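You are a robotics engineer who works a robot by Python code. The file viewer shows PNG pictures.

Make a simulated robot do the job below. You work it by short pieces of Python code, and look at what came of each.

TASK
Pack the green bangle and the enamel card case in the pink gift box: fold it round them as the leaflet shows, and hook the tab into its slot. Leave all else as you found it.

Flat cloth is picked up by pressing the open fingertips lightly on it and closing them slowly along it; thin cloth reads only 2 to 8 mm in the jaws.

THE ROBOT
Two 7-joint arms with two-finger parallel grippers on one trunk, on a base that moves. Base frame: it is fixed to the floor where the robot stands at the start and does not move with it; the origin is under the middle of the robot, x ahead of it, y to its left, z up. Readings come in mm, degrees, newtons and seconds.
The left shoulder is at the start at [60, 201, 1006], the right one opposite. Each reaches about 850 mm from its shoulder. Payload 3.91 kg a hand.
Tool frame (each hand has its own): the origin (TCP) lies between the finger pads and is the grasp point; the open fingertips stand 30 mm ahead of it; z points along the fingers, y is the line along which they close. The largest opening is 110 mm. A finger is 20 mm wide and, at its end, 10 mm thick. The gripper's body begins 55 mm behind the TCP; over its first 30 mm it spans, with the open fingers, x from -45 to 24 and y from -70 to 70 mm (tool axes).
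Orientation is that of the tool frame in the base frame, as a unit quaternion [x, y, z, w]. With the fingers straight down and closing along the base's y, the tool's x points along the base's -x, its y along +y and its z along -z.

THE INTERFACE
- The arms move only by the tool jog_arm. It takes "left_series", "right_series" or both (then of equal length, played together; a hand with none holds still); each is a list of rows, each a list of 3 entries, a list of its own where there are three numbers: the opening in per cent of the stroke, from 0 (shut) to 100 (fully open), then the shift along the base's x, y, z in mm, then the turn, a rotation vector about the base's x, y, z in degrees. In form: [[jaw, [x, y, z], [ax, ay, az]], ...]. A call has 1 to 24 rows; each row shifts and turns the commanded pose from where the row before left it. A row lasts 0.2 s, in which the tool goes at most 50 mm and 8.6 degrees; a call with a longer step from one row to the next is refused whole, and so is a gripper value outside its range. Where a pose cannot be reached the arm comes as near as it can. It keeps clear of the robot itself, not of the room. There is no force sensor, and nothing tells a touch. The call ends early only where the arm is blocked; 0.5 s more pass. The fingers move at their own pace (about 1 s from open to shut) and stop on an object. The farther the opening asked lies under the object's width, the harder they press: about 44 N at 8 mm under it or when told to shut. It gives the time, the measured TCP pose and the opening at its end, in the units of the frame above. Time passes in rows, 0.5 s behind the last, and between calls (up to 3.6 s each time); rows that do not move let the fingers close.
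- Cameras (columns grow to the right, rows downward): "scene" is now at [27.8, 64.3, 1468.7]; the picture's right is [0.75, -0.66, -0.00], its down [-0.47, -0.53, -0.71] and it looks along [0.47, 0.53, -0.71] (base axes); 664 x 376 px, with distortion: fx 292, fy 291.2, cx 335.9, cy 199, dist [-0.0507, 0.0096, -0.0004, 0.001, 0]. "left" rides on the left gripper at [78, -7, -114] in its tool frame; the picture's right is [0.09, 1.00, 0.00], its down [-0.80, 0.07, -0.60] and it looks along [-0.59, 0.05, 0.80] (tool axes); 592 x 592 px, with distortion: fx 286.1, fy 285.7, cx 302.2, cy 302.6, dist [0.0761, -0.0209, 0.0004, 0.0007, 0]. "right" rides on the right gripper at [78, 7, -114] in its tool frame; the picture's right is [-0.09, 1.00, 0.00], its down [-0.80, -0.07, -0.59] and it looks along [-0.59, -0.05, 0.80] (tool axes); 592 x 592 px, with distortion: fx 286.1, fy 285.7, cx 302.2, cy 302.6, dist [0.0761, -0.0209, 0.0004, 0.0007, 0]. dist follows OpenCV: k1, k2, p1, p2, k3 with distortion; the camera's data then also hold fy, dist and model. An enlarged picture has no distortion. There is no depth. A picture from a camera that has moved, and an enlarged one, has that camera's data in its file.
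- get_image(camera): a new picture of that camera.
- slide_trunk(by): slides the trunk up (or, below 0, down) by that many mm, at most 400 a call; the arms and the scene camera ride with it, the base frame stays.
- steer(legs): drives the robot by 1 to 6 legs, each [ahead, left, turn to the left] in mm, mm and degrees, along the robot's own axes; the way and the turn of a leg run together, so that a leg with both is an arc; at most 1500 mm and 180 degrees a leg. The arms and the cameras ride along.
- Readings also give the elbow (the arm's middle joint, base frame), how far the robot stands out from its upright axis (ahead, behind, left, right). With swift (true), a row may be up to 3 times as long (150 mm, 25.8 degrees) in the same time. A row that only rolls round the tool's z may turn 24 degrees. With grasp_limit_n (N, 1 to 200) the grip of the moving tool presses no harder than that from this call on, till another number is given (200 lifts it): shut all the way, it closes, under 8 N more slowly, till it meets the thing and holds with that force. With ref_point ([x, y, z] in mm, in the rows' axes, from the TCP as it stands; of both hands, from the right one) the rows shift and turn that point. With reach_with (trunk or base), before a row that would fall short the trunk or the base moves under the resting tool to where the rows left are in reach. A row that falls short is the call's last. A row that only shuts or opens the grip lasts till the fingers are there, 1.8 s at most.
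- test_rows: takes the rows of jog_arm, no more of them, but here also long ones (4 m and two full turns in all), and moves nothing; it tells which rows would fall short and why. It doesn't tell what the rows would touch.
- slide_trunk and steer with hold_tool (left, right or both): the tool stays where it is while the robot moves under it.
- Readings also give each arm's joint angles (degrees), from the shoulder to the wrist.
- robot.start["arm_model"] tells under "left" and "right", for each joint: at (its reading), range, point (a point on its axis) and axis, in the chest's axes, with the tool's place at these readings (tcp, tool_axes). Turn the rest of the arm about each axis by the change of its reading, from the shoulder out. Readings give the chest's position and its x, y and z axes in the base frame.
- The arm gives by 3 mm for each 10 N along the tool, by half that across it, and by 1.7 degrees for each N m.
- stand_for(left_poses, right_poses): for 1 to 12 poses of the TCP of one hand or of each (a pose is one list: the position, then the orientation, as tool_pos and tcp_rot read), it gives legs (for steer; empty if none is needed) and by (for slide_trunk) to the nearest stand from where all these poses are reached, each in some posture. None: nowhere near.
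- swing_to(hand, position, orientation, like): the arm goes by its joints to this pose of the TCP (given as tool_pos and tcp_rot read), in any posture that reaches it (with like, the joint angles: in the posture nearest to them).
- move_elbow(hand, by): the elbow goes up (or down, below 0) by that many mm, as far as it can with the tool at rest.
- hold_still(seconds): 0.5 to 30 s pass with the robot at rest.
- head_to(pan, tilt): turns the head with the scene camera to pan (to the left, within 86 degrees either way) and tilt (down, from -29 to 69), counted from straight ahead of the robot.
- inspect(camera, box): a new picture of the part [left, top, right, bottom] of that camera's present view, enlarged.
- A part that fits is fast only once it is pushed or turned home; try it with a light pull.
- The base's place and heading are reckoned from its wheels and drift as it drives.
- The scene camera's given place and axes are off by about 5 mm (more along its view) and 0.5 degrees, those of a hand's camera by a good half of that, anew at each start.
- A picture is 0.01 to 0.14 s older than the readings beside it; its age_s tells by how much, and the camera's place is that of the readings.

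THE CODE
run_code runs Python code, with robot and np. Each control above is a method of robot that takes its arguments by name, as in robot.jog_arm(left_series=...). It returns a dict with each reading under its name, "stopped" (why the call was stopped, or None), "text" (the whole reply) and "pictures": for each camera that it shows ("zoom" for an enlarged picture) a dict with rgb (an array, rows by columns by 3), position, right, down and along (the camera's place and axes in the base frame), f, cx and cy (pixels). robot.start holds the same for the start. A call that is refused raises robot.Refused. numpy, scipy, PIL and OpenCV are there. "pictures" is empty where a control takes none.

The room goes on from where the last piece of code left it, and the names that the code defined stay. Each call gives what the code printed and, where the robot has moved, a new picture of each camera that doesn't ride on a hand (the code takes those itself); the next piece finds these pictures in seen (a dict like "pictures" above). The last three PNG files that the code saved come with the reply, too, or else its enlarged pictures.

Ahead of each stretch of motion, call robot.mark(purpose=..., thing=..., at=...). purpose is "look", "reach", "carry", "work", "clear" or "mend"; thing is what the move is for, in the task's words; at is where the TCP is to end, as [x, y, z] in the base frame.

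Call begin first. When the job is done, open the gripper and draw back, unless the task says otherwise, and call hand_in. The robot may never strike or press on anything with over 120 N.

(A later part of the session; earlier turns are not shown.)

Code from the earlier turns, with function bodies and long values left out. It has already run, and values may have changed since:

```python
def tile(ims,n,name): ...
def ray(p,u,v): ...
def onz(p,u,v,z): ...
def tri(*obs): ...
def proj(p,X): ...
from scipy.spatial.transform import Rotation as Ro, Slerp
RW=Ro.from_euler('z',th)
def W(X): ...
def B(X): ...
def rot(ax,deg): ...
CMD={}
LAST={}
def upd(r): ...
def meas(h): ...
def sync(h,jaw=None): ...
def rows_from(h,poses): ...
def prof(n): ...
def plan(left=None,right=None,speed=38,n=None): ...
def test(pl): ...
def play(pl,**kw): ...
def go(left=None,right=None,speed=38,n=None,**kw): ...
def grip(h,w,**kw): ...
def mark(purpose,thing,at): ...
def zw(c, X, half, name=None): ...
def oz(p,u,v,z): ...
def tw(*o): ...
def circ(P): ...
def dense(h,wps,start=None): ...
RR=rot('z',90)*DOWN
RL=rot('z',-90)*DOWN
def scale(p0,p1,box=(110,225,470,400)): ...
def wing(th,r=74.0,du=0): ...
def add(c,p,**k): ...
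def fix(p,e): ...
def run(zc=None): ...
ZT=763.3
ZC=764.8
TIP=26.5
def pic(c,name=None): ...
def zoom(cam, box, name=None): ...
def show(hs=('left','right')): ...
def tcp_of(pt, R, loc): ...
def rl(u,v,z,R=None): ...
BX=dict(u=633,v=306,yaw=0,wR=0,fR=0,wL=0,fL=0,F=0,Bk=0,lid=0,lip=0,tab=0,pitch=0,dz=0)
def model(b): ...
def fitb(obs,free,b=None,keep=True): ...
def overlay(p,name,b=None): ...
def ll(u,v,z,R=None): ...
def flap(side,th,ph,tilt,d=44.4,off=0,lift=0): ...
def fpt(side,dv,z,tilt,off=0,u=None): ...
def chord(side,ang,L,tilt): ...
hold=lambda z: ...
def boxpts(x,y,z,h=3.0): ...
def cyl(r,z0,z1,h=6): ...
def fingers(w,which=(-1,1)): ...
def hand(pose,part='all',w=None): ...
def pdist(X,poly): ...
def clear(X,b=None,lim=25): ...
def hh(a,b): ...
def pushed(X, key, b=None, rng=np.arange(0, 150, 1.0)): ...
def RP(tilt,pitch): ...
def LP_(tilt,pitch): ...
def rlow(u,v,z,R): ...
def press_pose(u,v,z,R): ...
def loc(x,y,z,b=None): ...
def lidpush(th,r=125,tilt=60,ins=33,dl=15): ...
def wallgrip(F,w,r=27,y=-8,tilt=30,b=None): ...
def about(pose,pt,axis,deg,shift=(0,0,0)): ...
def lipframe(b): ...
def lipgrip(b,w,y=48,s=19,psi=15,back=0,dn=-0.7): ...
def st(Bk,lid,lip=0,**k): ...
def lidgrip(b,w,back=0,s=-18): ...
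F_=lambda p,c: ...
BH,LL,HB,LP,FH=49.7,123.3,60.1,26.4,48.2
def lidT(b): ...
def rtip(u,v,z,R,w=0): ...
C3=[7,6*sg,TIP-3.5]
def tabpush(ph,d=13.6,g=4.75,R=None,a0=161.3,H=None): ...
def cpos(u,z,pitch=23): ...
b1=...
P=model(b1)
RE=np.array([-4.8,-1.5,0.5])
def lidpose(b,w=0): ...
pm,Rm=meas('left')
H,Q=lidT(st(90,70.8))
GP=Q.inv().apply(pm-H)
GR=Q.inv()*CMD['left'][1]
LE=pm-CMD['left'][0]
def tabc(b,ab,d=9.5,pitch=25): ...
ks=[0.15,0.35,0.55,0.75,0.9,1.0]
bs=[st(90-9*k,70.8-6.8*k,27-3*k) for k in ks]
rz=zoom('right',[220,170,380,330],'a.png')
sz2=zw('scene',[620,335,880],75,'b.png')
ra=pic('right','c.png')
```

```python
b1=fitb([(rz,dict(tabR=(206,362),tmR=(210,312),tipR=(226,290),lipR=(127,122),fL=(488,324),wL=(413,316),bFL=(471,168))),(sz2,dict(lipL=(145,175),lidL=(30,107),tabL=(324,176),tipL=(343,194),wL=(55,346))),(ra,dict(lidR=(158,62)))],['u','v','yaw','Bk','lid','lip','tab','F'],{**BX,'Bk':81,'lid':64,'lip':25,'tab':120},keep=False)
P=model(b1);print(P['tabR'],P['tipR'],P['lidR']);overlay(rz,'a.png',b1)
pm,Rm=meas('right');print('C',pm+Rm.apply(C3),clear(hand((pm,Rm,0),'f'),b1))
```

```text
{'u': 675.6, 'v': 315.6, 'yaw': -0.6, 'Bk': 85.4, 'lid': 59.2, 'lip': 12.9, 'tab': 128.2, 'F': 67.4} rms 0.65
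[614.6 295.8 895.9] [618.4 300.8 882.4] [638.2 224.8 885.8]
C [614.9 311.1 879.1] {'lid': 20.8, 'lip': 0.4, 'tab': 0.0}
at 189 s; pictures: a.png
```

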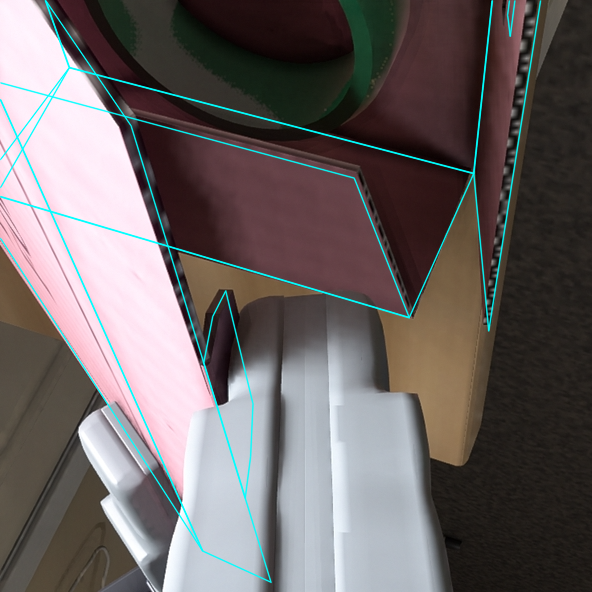

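```python
BX.update(b1)
r=robot.hold_still(seconds=7);upd(r)
rz0=zoom('right',[220,170,380,330],'c.png')
mark('reach','lip of the pink gift box',cpos(600,912,20)[0])
go(right=[cpos(603,882,25),cpos(596,897,23),cpos(598,910,20)],n=5)
rz=zoom('right',[200,150,360,310],'a.png');sz2=zw('scene',[620,335,880],75,'b.png');ra=pic('right')
```

```text
right tcp [587.  303.8 931. ] tip [594.7 317.1 909.4] err [-2.1 -2.8  1.5] rerr [0.1 0.4 0.1] w 0.0 q [-23.1  21.1   9.4 129.3 -15.5   9.7 -52.5]
at 198 s; pictures: scene, c.png, a.png, b.png
```

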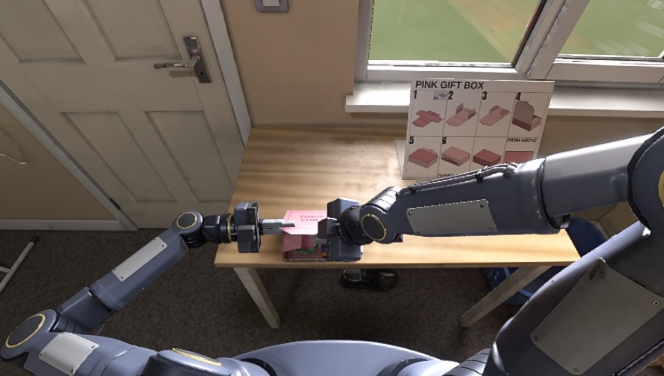

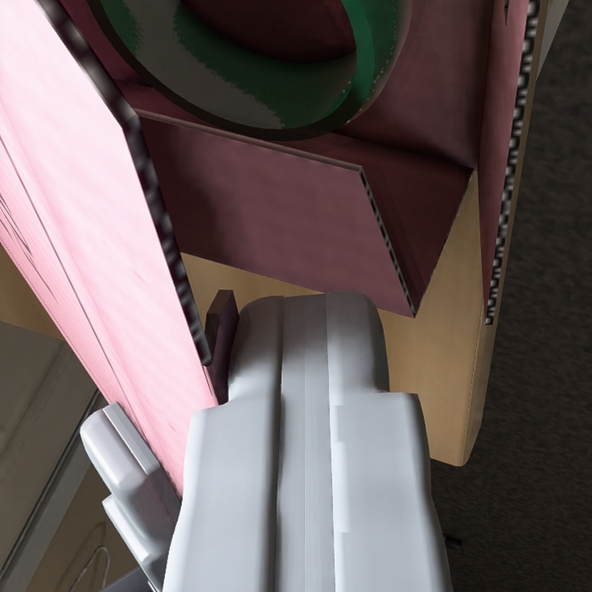

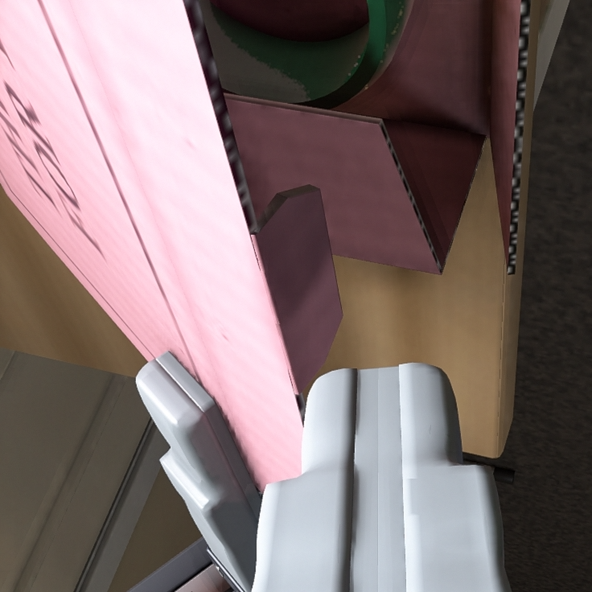

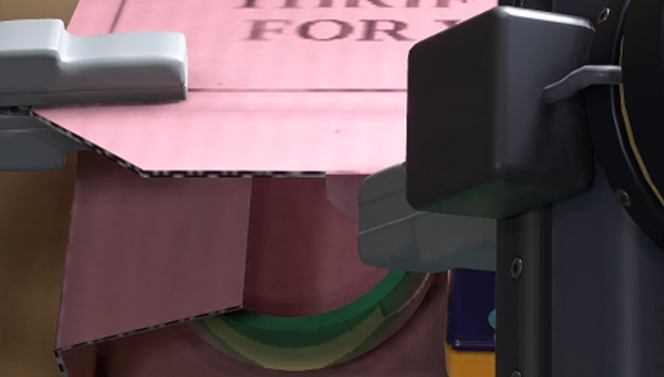

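```python
_model=model
def model(b):
    P=_model(b);Q=rot('z',b['yaw']);a=np.radians(b['Bk']+b['lid'])
    def n(a): return Q.apply([np.sin(a),0,-np.cos(a)])*0.75
    al=a+np.radians(b['lip']);at=al+np.radians(b['tab'])
    for S in 'LR':
        for k,x in (('lid',a),('lip',al),('tab',al),('tm',at),('tip',at)): P[k+S+'o']=P[k+S]+n(x);P[k+S+'i']=P[k+S]-n(x)
        P['root'+S+'o']=P['tab'+S]+n(at)
    return P
b1=fitb([(rz,dict(tabRo=(251,233),tmRo=(287,199),tipRo=(320,189),tmRi=(274,192),tipRi=(309,184),tipLo=(343,318),tmLo=(326,365),tabLo=(298,394))),(sz2,dict(lipLo=(145,172),lidLo=(33,109),tabLo=(325,172),tmLo=(328,198)))],['u','v','lid','lip','tab'],{**BX,'lip':10,'tab':100},keep=False)
overlay(rz,'a.png',b1);P=model(b1);print(P['tabR'],P['tipR'],P['lidR'])
```

```text
{'u': 676.2, 'v': 314.9, 'lid': 60.1, 'lip': 7.9, 'tab': 102.4} rms 0.32
[614.9 295.  896. ] [611.5 300.1 882.4] [637.7 224.1 884.2]
at 198 s; pictures: a.png
```

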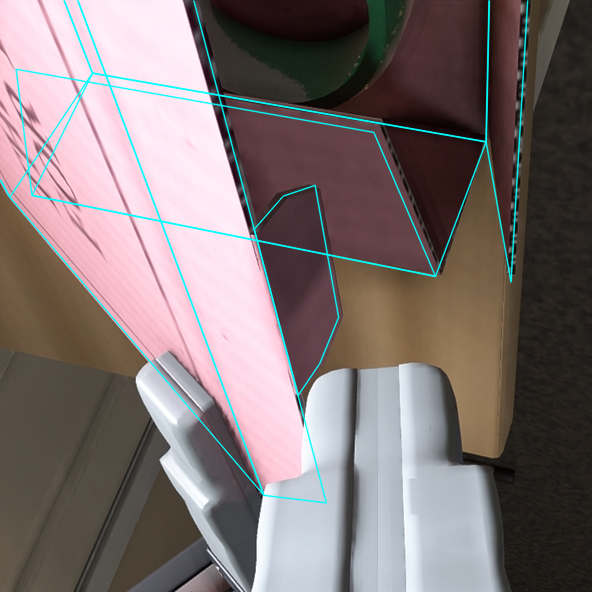

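```python
BX.update(b1);RE=np.array([-2.8,-2.0,1.3])
mark('work','lip of the pink gift box',cpos(617.2,876,20)[0])
go(right=[cpos(612,913,20),cpos(621,904,20),cpos(618,890,20),cpos(617.5,876,20)],speed=10)
rz=zoom('right',[200,150,360,310],'a.png');sz2=zw('scene',[620,335,880],75,'b.png');ra=pic('right','c.png')
```

```text
right tcp [606.8 304.9 898.3] tip [614.7 318.1 876.8] err [ 0.1 -2.2  3.6] rerr [ 0.1 -0.1 -0.2] w 0.0 q [-21.9  27.9   6.8 127.9 -17.3   3.8 -54.2]
at 200 s; pictures: scene, a.png, b.png, c.png
```

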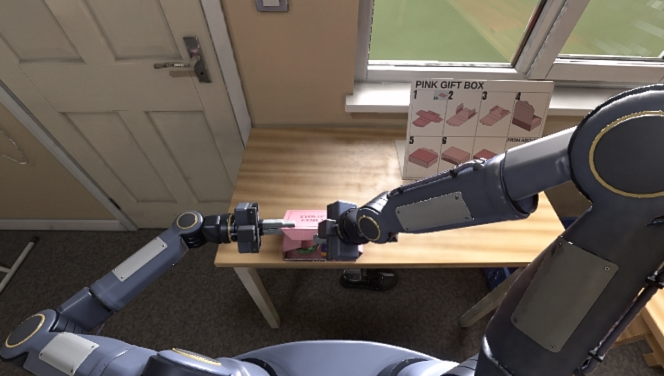

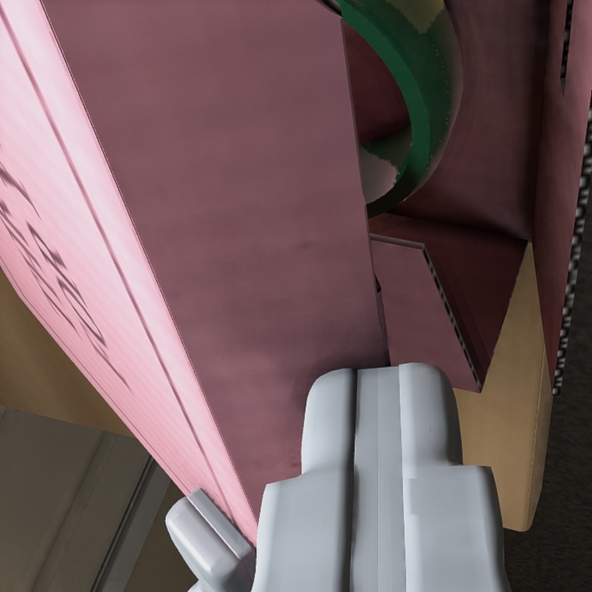

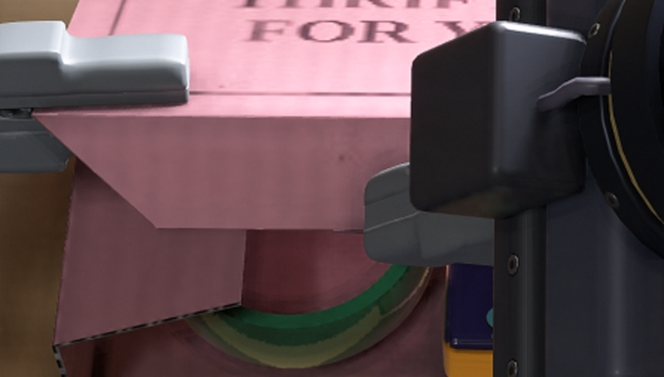

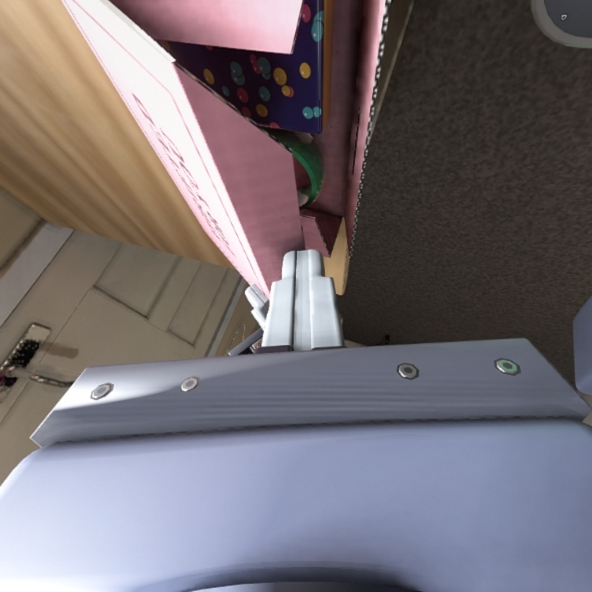

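```python
b1=fitb([(rz,dict(lipRo=(341,16))),(sz2,dict(lipLo=(157,227),lidLo=(33,113))),(ra,dict(lidRo=(173,62),lipRo=(293,153)))],['u','v','lid','lip'],{**BX,'lip':60},keep=False)
overlay(ra,'a.png',b1)
def RHz(yaw,dip=0):
    y,d=np.radians(yaw),np.radians(dip)
    z=np.array([np.sin(y)*np.cos(d),np.cos(y)*np.cos(d),-np.sin(d)]);x=np.array([-np.cos(y),np.sin(y),0])
    return Ro.from_matrix(np.array([x,np.cross(z,x),z]).T)
closed={**BX,'Bk':90,'lid':90,'lip':47,'tab':102,'F':88,'wR':84,'fR':96}
for yaw,dip in [(35,0),(35,15),(45,15),(30,25)]:
    R=RHz(yaw,dip);X=R.apply(fingers(0));k=X[:,0].argmax()
    p=np.array([614.5,283,0])-[X[k,0],X[k,1],0];p[2]=ZC+7-X[:,2].min()
    print(yaw,dip,p,np.degrees((R*CMD['right'][1].inv()).magnitude()),clear(hand((p,R,0)),closed,lim=15))
    test(plan(right=[([560,290,880],CMD['right'][1],0),(p+[-25,0,0],R,0),(p,R,0)],speed=45))
```

```text
{'u': 675.2, 'v': 315.4, 'lid': 60.4, 'lip': 63.5} rms 0.84
35 0 [591.1 267.  789.8] 134.40161131891898 {'F': 0.0, 'lid': 14.1, 'lip': 0.0, 'tab': 1.1, 'table': 13.1}
right hand would fall short: row 16, 17, 18, 19 (row 16: the arm would meet the robot's body; short by 3.0 mm and 10.0 degrees; another posture of the arm reaches the last pose; with reach_with the robot looks for a place from which the rows are in reach)
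35 15 [590.1 265.6 788.3] 131.92563851714795 {'base': 8.2, 'F': 0.3, 'lip': 0.1, 'tab': 2.1, 'table': 8.5}
right hand would fall short: row 15, 16, 17 (row 15: the arm would meet the robot's body; short by 3.0 mm and 7.0 degrees; another posture of the arm reaches the last pose; with reach_with the robot looks for a place from which the rows are in reach)
45 15 [587.5 270.1 788.3] 137.78241569809083 {'base': 8.5, 'F': 0.3, 'lip': 0.0, 'tab': 0.5, 'table': 8.5}
right hand would fall short: row 13, 14, 15, 16, 17, 18, 19 (row 13: the arm would meet the robot's body; short by 6.0 mm and 10.0 degrees; the last pose is in reach with the trunk moved by -50.0 mm; with reach_with the robot looks for a place from which the rows are in reach)
30 25 [591.7 263.5 792.1] 127.55556410563716 {'base': 8.9, 'F': 0.4, 'lid': 12.1, 'lip': 0.0, 'tab': 4.1, 'table': 8.5}
every row is in reach
at 200 s; pictures: scene, a.png
```

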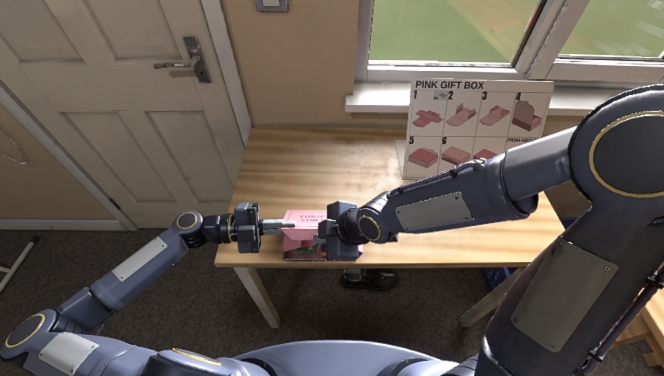

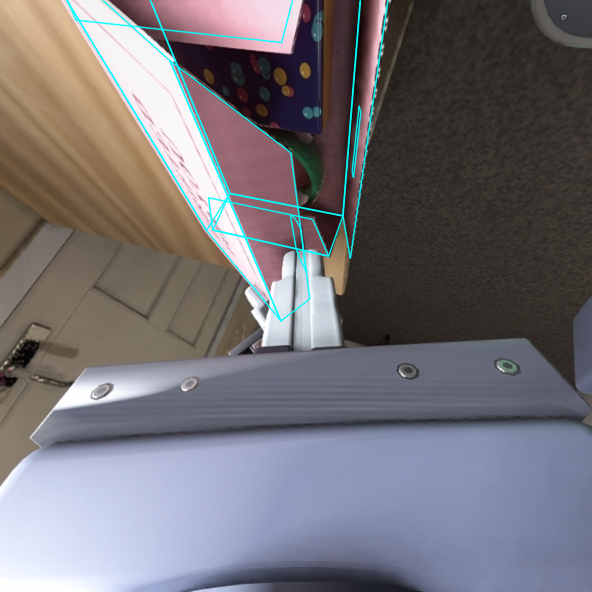

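```python
BX.update(b1)
r=robot.hold_still(seconds=4);upd(r)
closed={**BX,'Bk':90,'lid':90,'lip':45,'tab':102,'F':86,'wR':84,'fR':96}
def wallpose(yaw,dip,F=86,y=-36,zlow=2.5,b=None):
    b=b or BX;R=rot('z',b['yaw'])*RHz(yaw,dip);X=R.apply(fingers(0));a=np.radians(F)
    n=rot('z',b['yaw']).apply([np.sin(a),0,np.cos(a)]);k=(X@n).argmax()
    tipz=X[(R.inv().apply(X))[:,2]>TIP-20,2].min()
    p=loc(-HB,y,0,b)-X[k];p[2]=ZT+zlow+1-tipz
    p[0]+=(-0.75-((p+X[k]-loc(-HB,y,0,b))@n))/n[0]
    return (p,R,0)
for yaw,dip in [(25,0),(30,0),(25,8),(30,8),(30,15)]:
    w=wallpose(yaw,dip);print(yaw,dip,w[0],clear(hand(w),closed,lim=15))
    test(plan(right=[([560,290,880],CMD['right'][1],0),(w[0]+[-25,0,0],w[1],0),w],speed=45))
```

```text
25 0 [591.9 260.4 776.8] {'base': 3.0, 'F': 0.8, 'lip': 4.5, 'tab': 10.1, 'table': 3.5}
every row is in reach
30 0 [590.3 262.3 776.8] {'base': 3.0, 'F': 0.8, 'lip': 4.5, 'tab': 8.8, 'table': 3.5}
right hand would fall short: row 17 (row 17: the arm would meet the robot's body; short by 1.0 mm and 9.0 degrees; another posture of the arm reaches the last pose; with reach_with the robot looks for a place from which the rows are in reach)
25 8 [591.5 259.4 780.4] {'base': 4.0, 'F': 0.8, 'lip': 0.6, 'tab': 10.3, 'table': 3.5}
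every row is in reach
30 8 [589.8 261.3 780.4] {'base': 4.2, 'F': 0.8, 'lip': 0.5, 'tab': 8.9, 'table': 3.5}
right hand would fall short: row 16 (row 16: the arm would meet the robot's body; short by 2.0 mm and 10.0 degrees; another posture of the arm reaches the last pose; with reach_with the robot looks for a place from which the rows are in reach)
30 15 [589.5 260.8 783.3] {'base': 5.2, 'F': 0.8, 'lip': 0.1, 'tab': 9.2, 'table': 3.5}
right hand would fall short: row 15, 16 (row 15: the arm would meet the robot's body; short by 1.0 mm and 3.0 degrees; another posture of the arm reaches the last pose; with reach_with the robot looks for a place from which the rows are in reach)
at 204 s; pictures: scene
```

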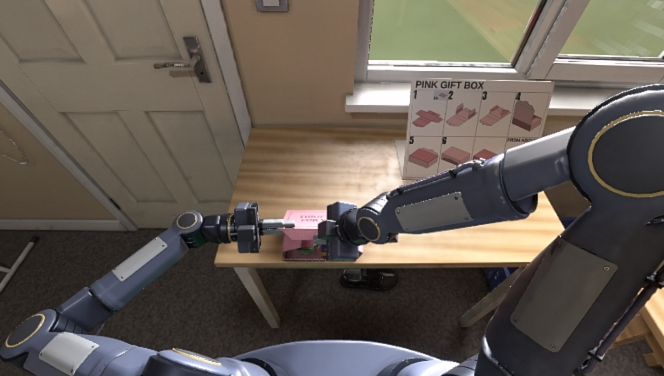

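```python
def lidpress(Bk,lid,d,pitch,y=0,tilt=42,down=0,b=None):
    b={**(b or BX),'Bk':Bk,'lid':lid,'lip':0};H,S,Y,N=lipframe(b);R=rot('z',b['yaw'])*rot('y',-pitch)*rot('x',-tilt)*RL
    X=R.apply(fingers(0));k=(X@N).argmax()
    pt=H+S*(d-LL)+y*Y-N*0.75
    return (pt-X[k]-[0,0,down]-LE,R,0)
LE=np.array([-1.0,-1.0,1.3])
stg=[(69,55,56,-14),(78,66,52,-10),(86,76,48,-5),(90,90,44,0)]
for s_ in stg:
    w=lidpress(*s_);print(w[0],w[1].apply([0,0,1]),clear(hand((w[0]+LE,w[1],0),'b'),{**BX,'Bk':s_[0],'lid':s_[1],'lip':45},lim=40))
def P7(w): return [float(x) for x in B(w[0])]+[float(x) for x in (RW*w[1]).as_quat()]
for yaw in (28,35):
    w=wallpose(yaw,0);print(clear(hand(w,'b'),closed,lim=30))
    print(robot.stand_for(left_poses=[P7(lidpress(*s_)) for s_ in stg],right_poses=[P7(w),P7((w[0]+[-35,0,0],w[1])),P7((w[0]+[-30,25,25],w[1]))])['text'])
```

```text
[739.6 326.  879.9] [-0.2 -0.7 -0.7] {'lid': 6.7, 'lip': 6.7, 'tab': 39.6}
[719.5 326.2 867.5] [-0.1 -0.7 -0.7] {'lid': 21.1, 'lip': 21.1}
[706.7 326.3 854. ] [-0.1 -0.7 -0.7] {'lid': 37.1, 'lip': 37.5}
[686.4 326.6 840.3] [-0.  -0.7 -0.7] {}
{'table': 11.0}
legs: []
by: -100.0
{'table': 23.3}
legs: []
by: 100.0
at 204 s; pictures: scene
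```

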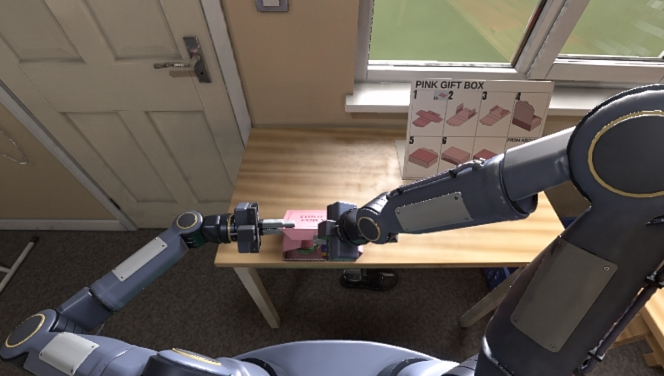

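```python
sh=lambda w,d=80:(np.array(w[0])+[d,0,0],w[1],w[2])
stg=[(69,55,56,-20),(78,66,52,-13),(86,76,48,-6),(90,90,44,0)]
for yaw in (30,35):
    w=wallpose(yaw,0)
    test(plan(right=[([570,290,890],CMD['right'][1],0),sh((w[0]+[-40,0,0],w[1],0)),sh(w),sh((w[0]+[-30,25,25],w[1],0)),sh((w[0]+[0,25,15],w[1],0))],speed=45))
lr=lidpose(st(71,56),30)
test(plan(left=[lr,(lr[0]+[0,50,0],lr[1],30),sh((lidpress(*stg[0])[0]+[15,30,10],lidpress(*stg[0])[1],0))]+[sh(lidpress(*s_)) for s_ in stg],speed=45))
print([clear(hand((lidpress(*s_)[0]+LE,lidpress(*s_)[1],0),'b'),{**BX,'Bk':s_[0],'lid':s_[1],'lip':45},lim=40) for s_ in stg])
```

```text
every row is in reach
every row is in reach
every row is in reach
[{'lid': 12.2, 'lip': 12.2}, {'lid': 24.7, 'lip': 24.7}, {'lid': 38.4, 'lip': 38.8}, {}]
at 204 s; pictures: scene
```

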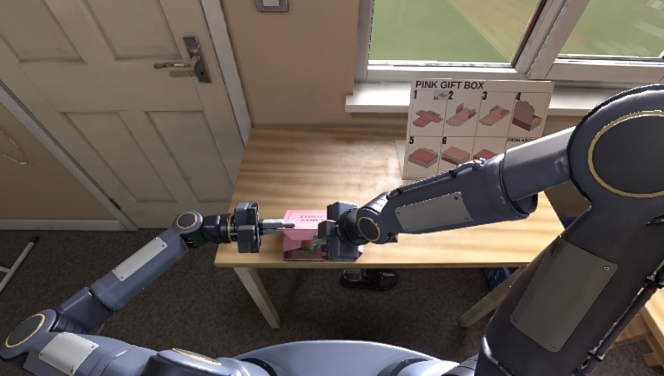

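```python
LE0=meas('left')[0]-CMD['left'][0]
pm,Rm=meas('left');H,Q=lidT(BX);GP=Q.inv().apply(pm-H);GR=Q.inv()*CMD['left'][1]
def lidpose(b,w=0):
    H,Q=lidT(b);return (H+Q.apply(GP)-LE0,Q*GR,w)
c=tuple(CMD['right']);lr=lidpose(st(72,56),0)
mark('clear','lid of the pink gift box',lr[0]+lr[1].apply([0,0,-52]))
pll=plan(left=[lidpose(st(79,58)),lr],n=6)['left'];pr=plan(right=[(c[0]+[-6,0,12],c[1],0),(c[0]+[-22,-25,14],c[1],0)],n=5)['right']
pll=[tuple(CMD['left'])]+pll+[(lr[0],lr[1],30)];pr+=[pr[-1]]*(len(pll)-len(pr))
play({'left':pll,'right':pr},grasp_limit_n=200)
go(left=[(lr[0]+lr[1].apply([0,0,-54]),lr[1],30)],n=4)
rz=zoom('right',[150,130,360,340],'a.png');sz=zw('scene',[660,320,850],170,'b.png');ra=pic('right','c.png')
```

```text
left tcp [683.8 402.2 898.2] tip [685.3 375.8 896. ] err [-0.8 -0.4  2. ] rerr [ 0.   0.1 -0. ] w 30.0 q [  67.3   82.4   75.   102.2  -14.6   50.  -130.1]
right tcp [582.7 280.3 908.6] tip [590.4 293.5 887. ] err [-1.9 -1.8 -0.1] rerr [-0.1  0.5 -0. ] w 0.0 q [-16.6  21.5  11.2 133.  -16.9   6.  -55.8]
left tcp [678.7 456.5 903.5] tip [680.2 430.2 901.3] err [-2.8  0.2  2.8] rerr [ 0.   0.1 -0. ] w 30.0 q [  72.7   80.4   77.2   98.8  -13.1   59.  -131.3]
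at 208 s; pictures: scene, a.png, b.png, c.png
```

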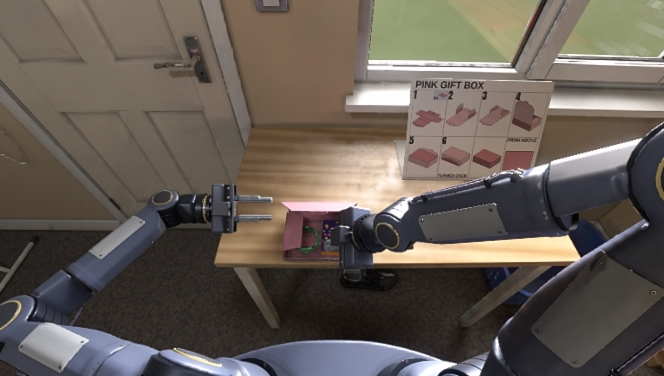

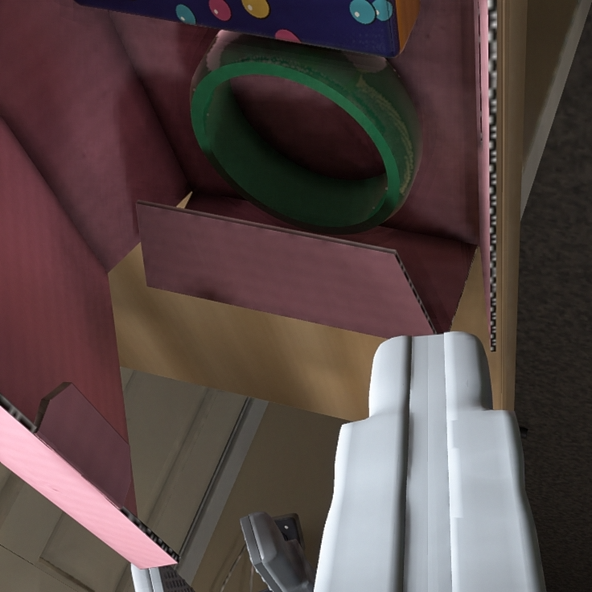

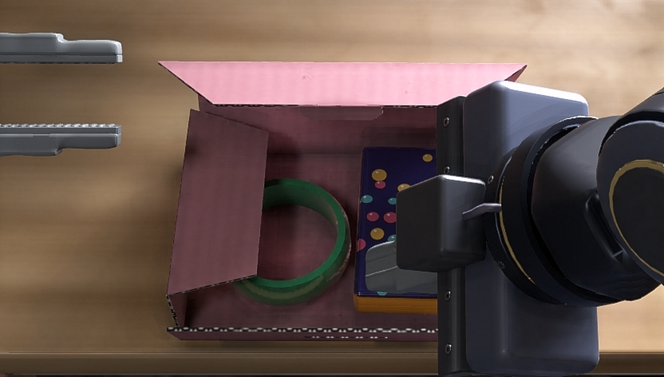

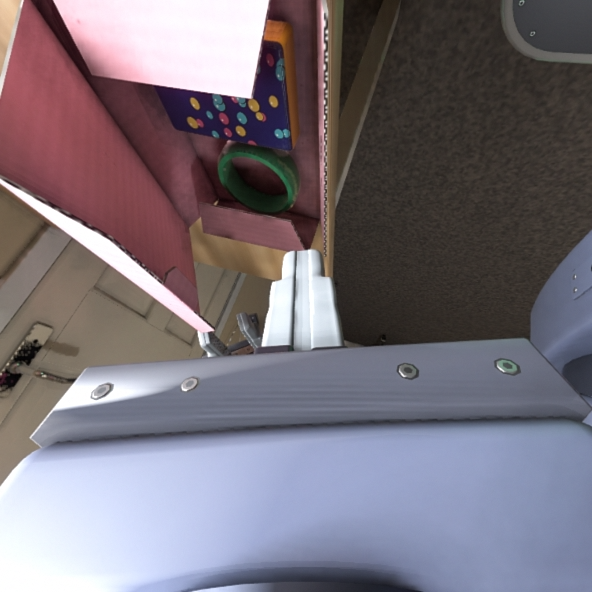

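```python
b1=fitb([(rz,dict(tabRo=(36,433),tmRo=(50,398),tipRo=(71,382),tipLo=(130,446),lipLo=(178,562),fL=(493,351),bFL=(476,244),kL=(108,271))),(sz,dict(lidLo=(159,62),lidRo=(527,65),lipLo=(214,103),fL=(167,328),wL=(168,295),wLb=(190,109)))],['u','v','yaw','Bk','lid','lip','tab','F'],{**BX,'Bk':69,'lid':53,'lip':45})
overlay(ra,'a.png')
mark('reach','front wall of the pink gift box',wallpose(33,0)[0])
r=robot.steer(legs=[[-80,0,0]]);upd(r);print(r['stopped'],r['robot x, y, heading'])
for h in ('left','right'):
    pm,Rm=meas(h);d=np.array([-80.,0,0]);CMD[h][0]=CMD[h][0]+d
show()
sz=zw('scene',[660,320,850],170,'b.png');ra=pic('right','c.png')
```

```text
{'u': 678.7, 'v': 315.4, 'yaw': -0.3, 'Bk': 69.7, 'lid': 52.7, 'lip': 54.3, 'tab': 101.1, 'F': 68.1} rms 0.91
None [-54.9, 316.1, 36.9]
left tcp [601.3 456.6 901.5] tip [602.9 430.3 899.3] err [-0.2  0.3  0.8] rerr [-0.1  0.1  0.1] w 30.0 q [  72.6   80.5   77.1   98.8  -13.1   59.  -131.3]
right tcp [503.5 280.7 908.6] tip [511.2 293.8 886.9] err [-1.1 -1.4 -0.1] rerr [-0.2  0.5 -0.1] w 0.0 q [-16.5  21.6  11.2 132.9 -16.9   6.  -55.8]
at 209 s; pictures: scene, a.png, b.png, c.png
```

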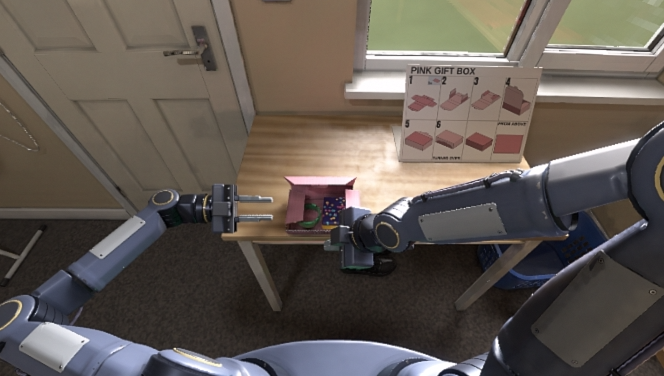

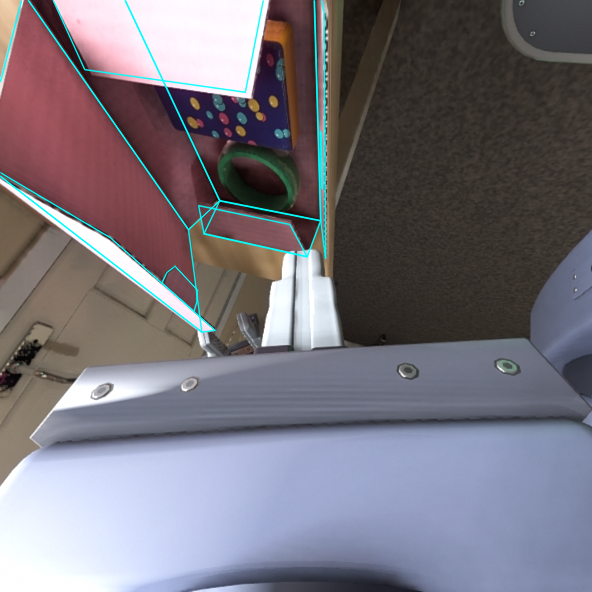

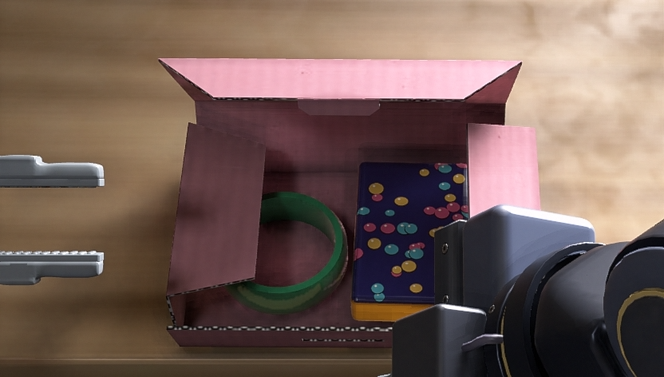

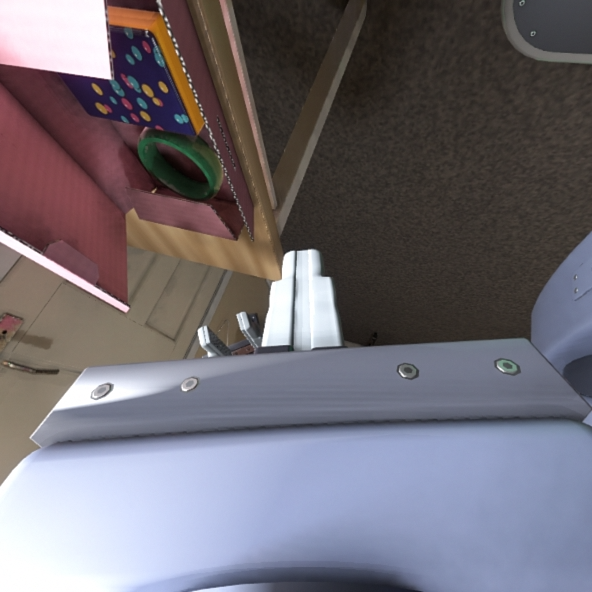

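```python
b1=fitb([(ra,dict(lipLo=(126,311),fL=(253,240),kL=(126,214),wL=(236,238),tR=(110,79))),(sz,dict(lidLo=(159,59),lidRo=(522,62),lipLo=(211,97),lipRo=(466,99),fL=(167,327),wL=(166,295),wLb=(189,123),tipLo=(308,114),tipRo=(372,115),tRb=(468,123),wRb=(535,127)))],['u','v','yaw','Bk','lid','lip','F','wR','fR'])
print('edge',oz(sz,100,360,ZT),oz(sz,380,361,ZT))
RE=np.array([-1.8,-1.5,0.8])
def cmd(w,E): return (w[0]-E,w[1],w[2])
w0=wallpose(33,0,F=64,y=-38)
stg=[(BX['Bk'],BX['lid'],56,-20),(78,66,52,-13),(86,76,48,-6),(90,90,44,0)]
l0=lidpress(*stg[0]);lpre=(l0[0]+[6,0,5],l0[1],0)
c=tuple(CMD['left']);cr_=tuple(CMD['right'])
mid=lambda A,Bq,t:Slerp([0,1],Ro.concatenate([A,Bq]))(t)
pl=plan(left=[([690,470,915],mid(c[1],l0[1],.35),0),([760,440,915],mid(c[1],l0[1],.8),0),(lpre[0]+[12,25,14],l0[1],0),lpre],
        right=[([525,262,860],mid(cr_[1],w0[1],.4),0),(w0[0]+[-28,-8,22],mid(cr_[1],w0[1],.88),0),cmd((w0[0]+[-12,0,1],w0[1],0),RE),cmd(w0,RE)],speed=38)
print(len(pl['left']),[clear(hand(a),lim=10) for a in pl['left']],[clear(hand(a),lim=10) for a in pl['right']]);test(pl)
```

```text
{'u': 679.7, 'v': 314.9, 'yaw': -0.0, 'Bk': 67.7, 'lid': 55.2, 'lip': 47.4, 'F': 67.8, 'wR': 69.8, 'fR': 84.3} rms 1.42
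edge [609.1 449.8 763.3] [608.7 296.8 763.3]
20 [{}, {}, {}, {}, {}, {}, {}, {}, {}, {}, {}, {}, {}, {}, {}, {}, {}, {}, {}, {'lid': 8.6}] [{}, {}, {}, {}, {}, {}, {}, {}, {}, {}, {}, {}, {}, {}, {}, {}, {}, {}, {}, {'base': 9.8, 'F': 1.0, 'table': 2.7}]
every row is in reach
at 209 s; pictures: scene
```

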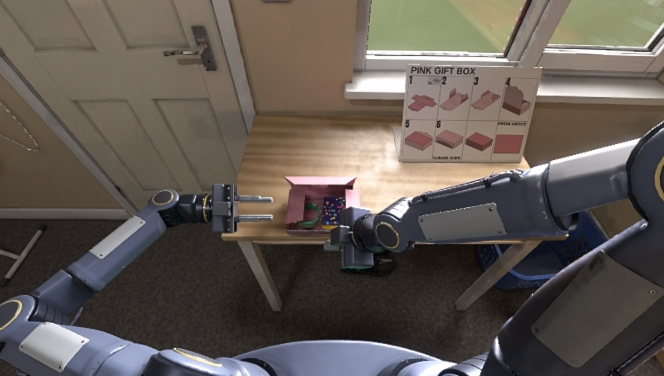

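```python
w0=wallpose(34,0,F=62,y=-38,zlow=4.5)
print(clear(hand(wallpose(34,0,F=87,y=-38,zlow=4.5)),{**BX,'Bk':90,'lid':90,'lip':50,'F':87},lim=12))
pl=plan(left=[([690,470,915],mid(c[1],l0[1],.35),0),([760,440,915],mid(c[1],l0[1],.8),0),(lpre[0]+[12,25,14],l0[1],0),lpre],
        right=[([525,262,860],mid(cr_[1],w0[1],.4),0),(w0[0]+[-28,-8,22],mid(cr_[1],w0[1],.88),0),cmd((w0[0]+[-12,0,1],w0[1],0),RE),cmd(w0,RE)],speed=38)
mark('reach','lid of the pink gift box',lpre[0])
play(pl,grasp_limit_n=200)
sz=zw('scene',[660,320,830],170,'a.png');ra=pic('right','b.png');la=pic('left','c.png')
```

```text
{'base': 4.5, 'F': 0.7, 'lip': 1.0, 'tab': 7.7, 'table': 2.2}
left tcp [751.8 323.9 883.8] tip [745.  306.3 865.2] err [-2.5 -2.3  0.5] rerr [ 0.3  0.2 -0. ] w 0.0 q [ 13.6  71.8  45.6  48.5 -18.1  80.8 -65.1]
right tcp [582.  258.9 778.7] tip [596.8 280.9 778.8] err [-2.6 -3.2  0.7] rerr [0.3 0.1 0.1] w 0.0 q [ 76.  110.9  56.1 116.6   4.8   2.3 -52.1]
at 214 s; pictures: scene, a.png, b.png, c.png
```

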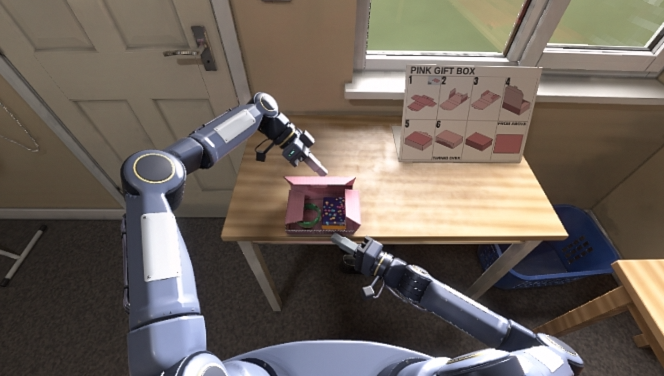

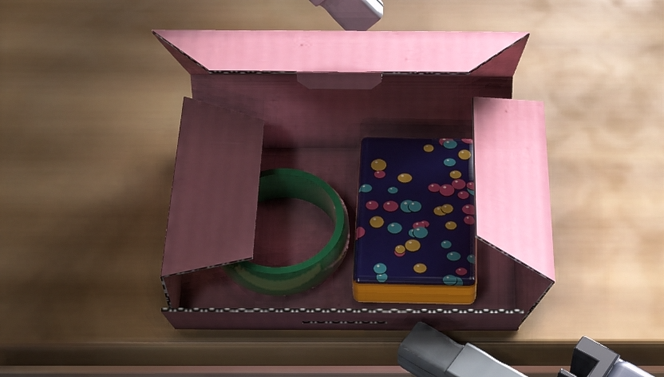

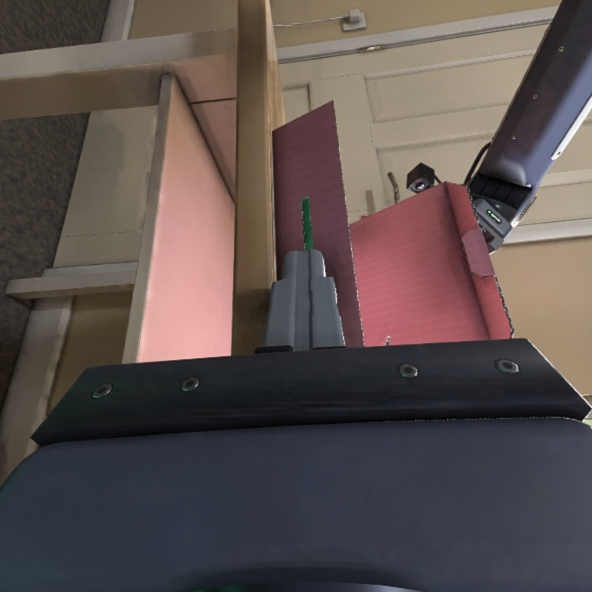

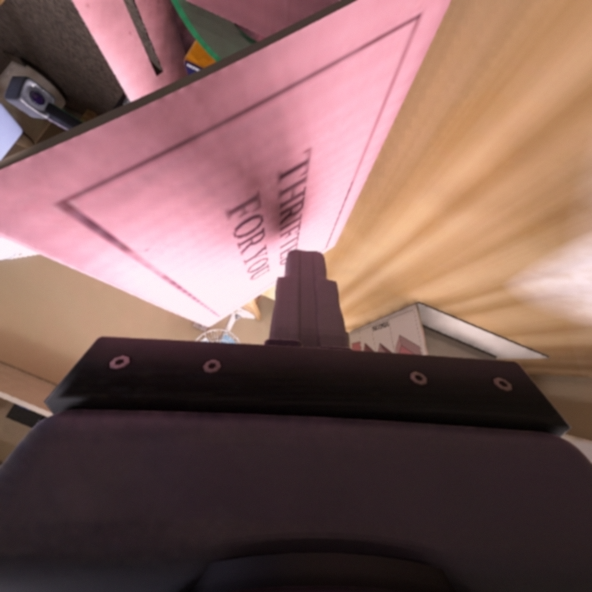

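```python
print(W(LAST['right_elbow']))
RE=np.array([-2.4,-2.8,0.7]);LE=np.array([-2.0,-2.0,0.8])
mark('work','lid of the pink gift box',lidpress(*stg[3])[0])
go(left=[lidpress(*s_) for s_ in stg[:3]],right=[cmd(wallpose(34,0,F=74,y=-38,zlow=4.5),RE)],speed=14)
sz=zw('scene',[660,320,810],150,'a.png');ra=pic('right','b.png');rz=zoom('right',[250,80,450,350],'c.png')
```

```text
[ 284.3 -168.3  786.2]
left tcp [711.3 325.2 856.3] tip [709.3 307.4 836.7] err [-1.2 -2.   2. ] rerr [-0. -0. -0.] w 0.0 q [ 23.6  64.3  48.   75.4 -23.9  56.3 -68.8]
right tcp [588.8 260.9 778.6] tip [603.6 282.9 778.7] err [-2.4 -2.5  0.5] rerr [0.3 0.1 0.1] w 0.0 q [ 74.7 110.7  57.1 115.8   5.2   2.2 -51.6]
at 216 s; pictures: scene, a.png, b.png, c.png
```

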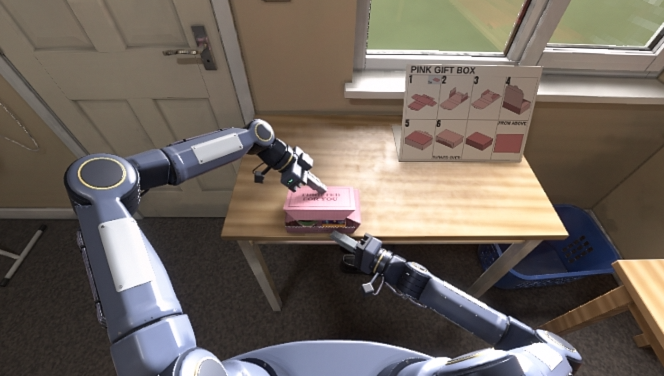

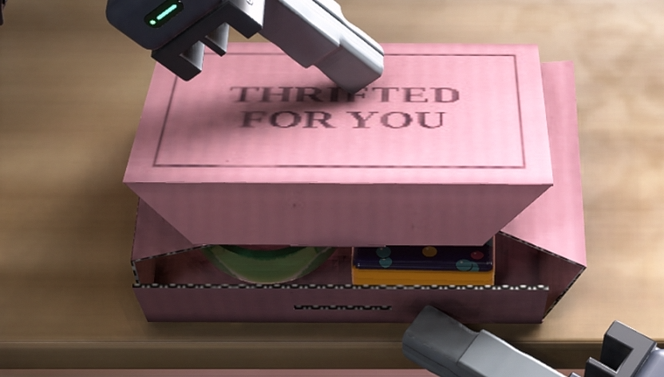

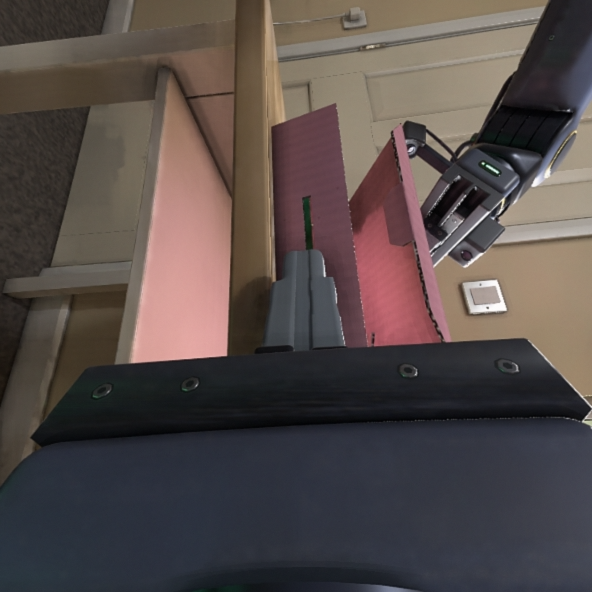

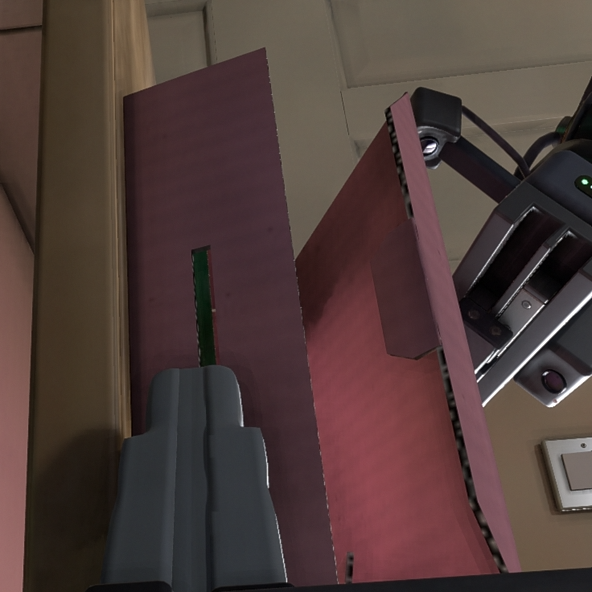

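```python
def tipinfo(b):
    P=model(b);o=loc(0,0,0,b);Qi=rot('z',-b['yaw']);f=lambda k:Qi.apply((P[k+'L']+P[k+'R'])/2-o)[[0,2]]+[HB,0]
    print('rel. to front crease (in, up): tab tip',f('tip'),'root',f('tab'),'hinge',f('lid'),'wall top',f('f'),'slot',f('slot'),f('slot2'))
b1=fitb([(rz,dict(fL=(266,48),bFL=(125,95),slotL=(192,249),slot2L=(210,245),lipLo=(391,107),tabLo=(413,220),tabRo=(441,347),tipRo=(388,352),tipLo=(371,262),tmRo=(416,359))),(sz,dict(lidLo=(123,182),lidRo=(552,184),lipLo=(190,244),lipRo=(481,246),fL=(133,286),fR=(549,287),bFL=(148,321),bFR=(543,323),kL=(163,43),kR=(538,45),wR=(586,268),wRb=(574,62),wL=(133,259)))],['u','v','yaw','Bk','lid','lip','tab','F','wR','wL'],{**BX,'Bk':86,'lid':76})
tipinfo(BX);overlay(rz,'a.png')
```

```text
{'u': 679.9, 'v': 317.0, 'yaw': -0.2, 'Bk': 83.6, 'lid': 76.0, 'lip': 60.5, 'tab': 87.9, 'F': 74.3, 'wR': 67.8, 'wL': 90.2} rms 2.11
rel. to front crease (in, up): tab tip [-1.4 64.2] root [-10.1  75.3] hinge [10.1 92.3] wall top [-13.   46.4] slot [-5.5 19.7] [-7.  25.1]
at 216 s; pictures: a.png
```

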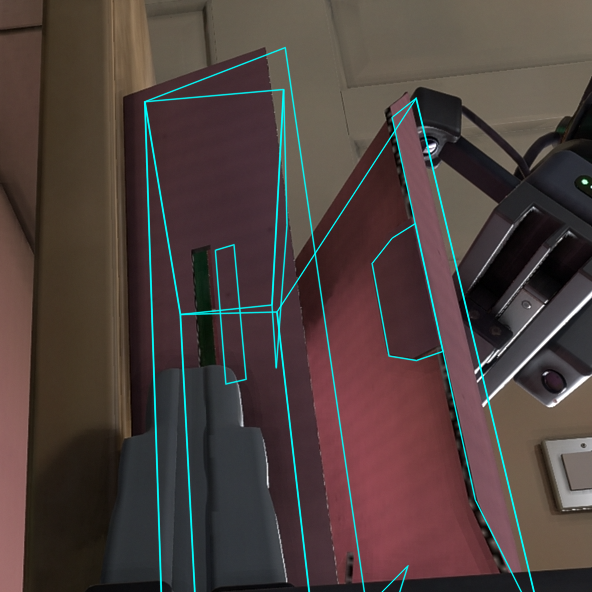

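```python
print(BX)
show()
p1=pic('right','r0.png')
p2=zoom('right',[200,40,500,340],'r1.png')
p3=zw('scene',[680,316,800],140,'s1.png')
```

```text
{'u': np.float64(679.9163768218885), 'v': np.float64(316.95137189064803), 'yaw': np.float64(-0.24785190450362332), 'wR': np.float64(67.81201856937653), 'fR': np.float64(84.27066384508568), 'wL': np.float64(90.22458515927701), 'fL': np.float64(93.17901849234525), 'F': np.float64(74.32951237106157), 'Bk': np.float64(83.63147753172994), 'lid': np.float64(76.0064262226177), 'lip': np.float64(60.536303217714526), 'tab': np.float64(87.91966704015438), 'pitch': 0, 'dz': 0}
left tcp [711.3 325.2 856.3] tip [709.3 307.4 836.7] err [-1.2 -2.   2. ] rerr [-0. -0. -0.] w 0.0 q [ 23.6  64.3  48.   75.4 -23.9  56.3 -68.8]
right tcp [588.8 260.9 778.6] tip [603.6 282.9 778.7] err [-2.4 -2.5  0.5] rerr [0.3 0.1 0.1] w 0.0 q [ 74.7 110.7  57.1 115.8   5.2   2.2 -51.6]
at 216 s; pictures: r0.png, r1.png, s1.png
```

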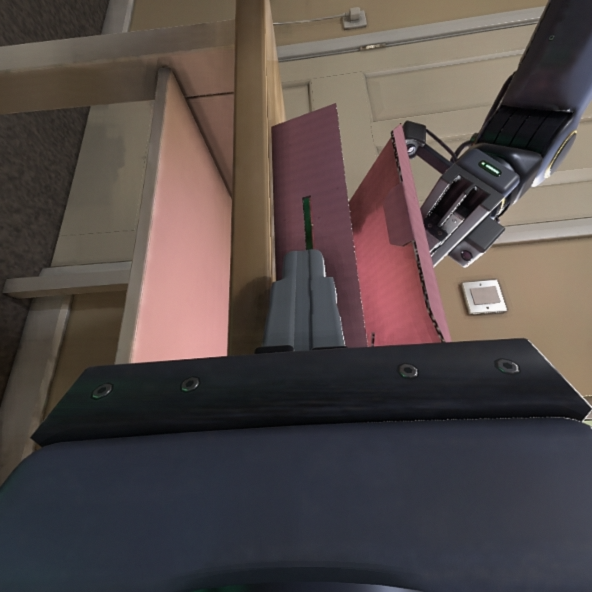

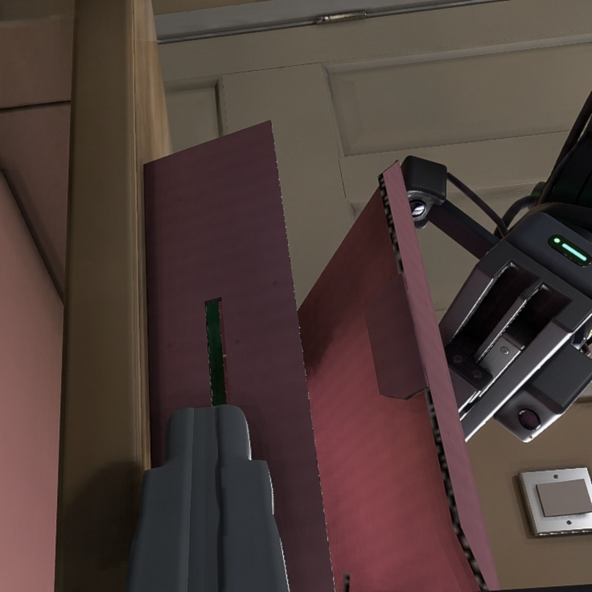

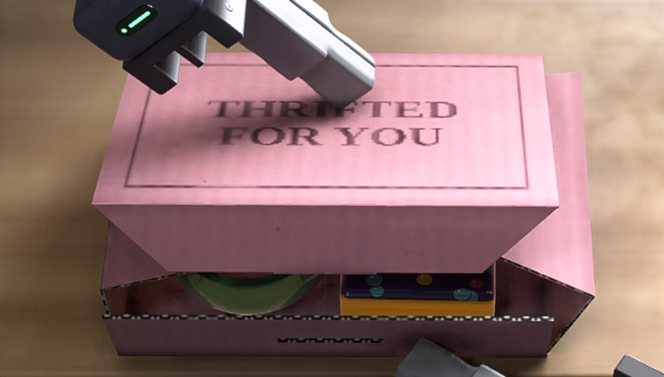

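```python
BX.update(lip=50,tab=102,v=316)
tipinfo(BX)
p3=zw('scene',[680,316,800],140)
overlay(p3,'s1.png',BX)
p2=zoom('right',[200,40,500,340])
overlay(p2,'r1.png',BX)
pl_=pic('left','l0.png')
```

```text
rel. to front crease (in, up): tab tip [-3.5 68.8] root [-12.8  79.2] hinge [10.1 92.3] wall top [-13.   46.4] slot [-5.5 19.7] [-7.  25.1]
at 216 s; pictures: s1.png, r1.png, l0.png
```

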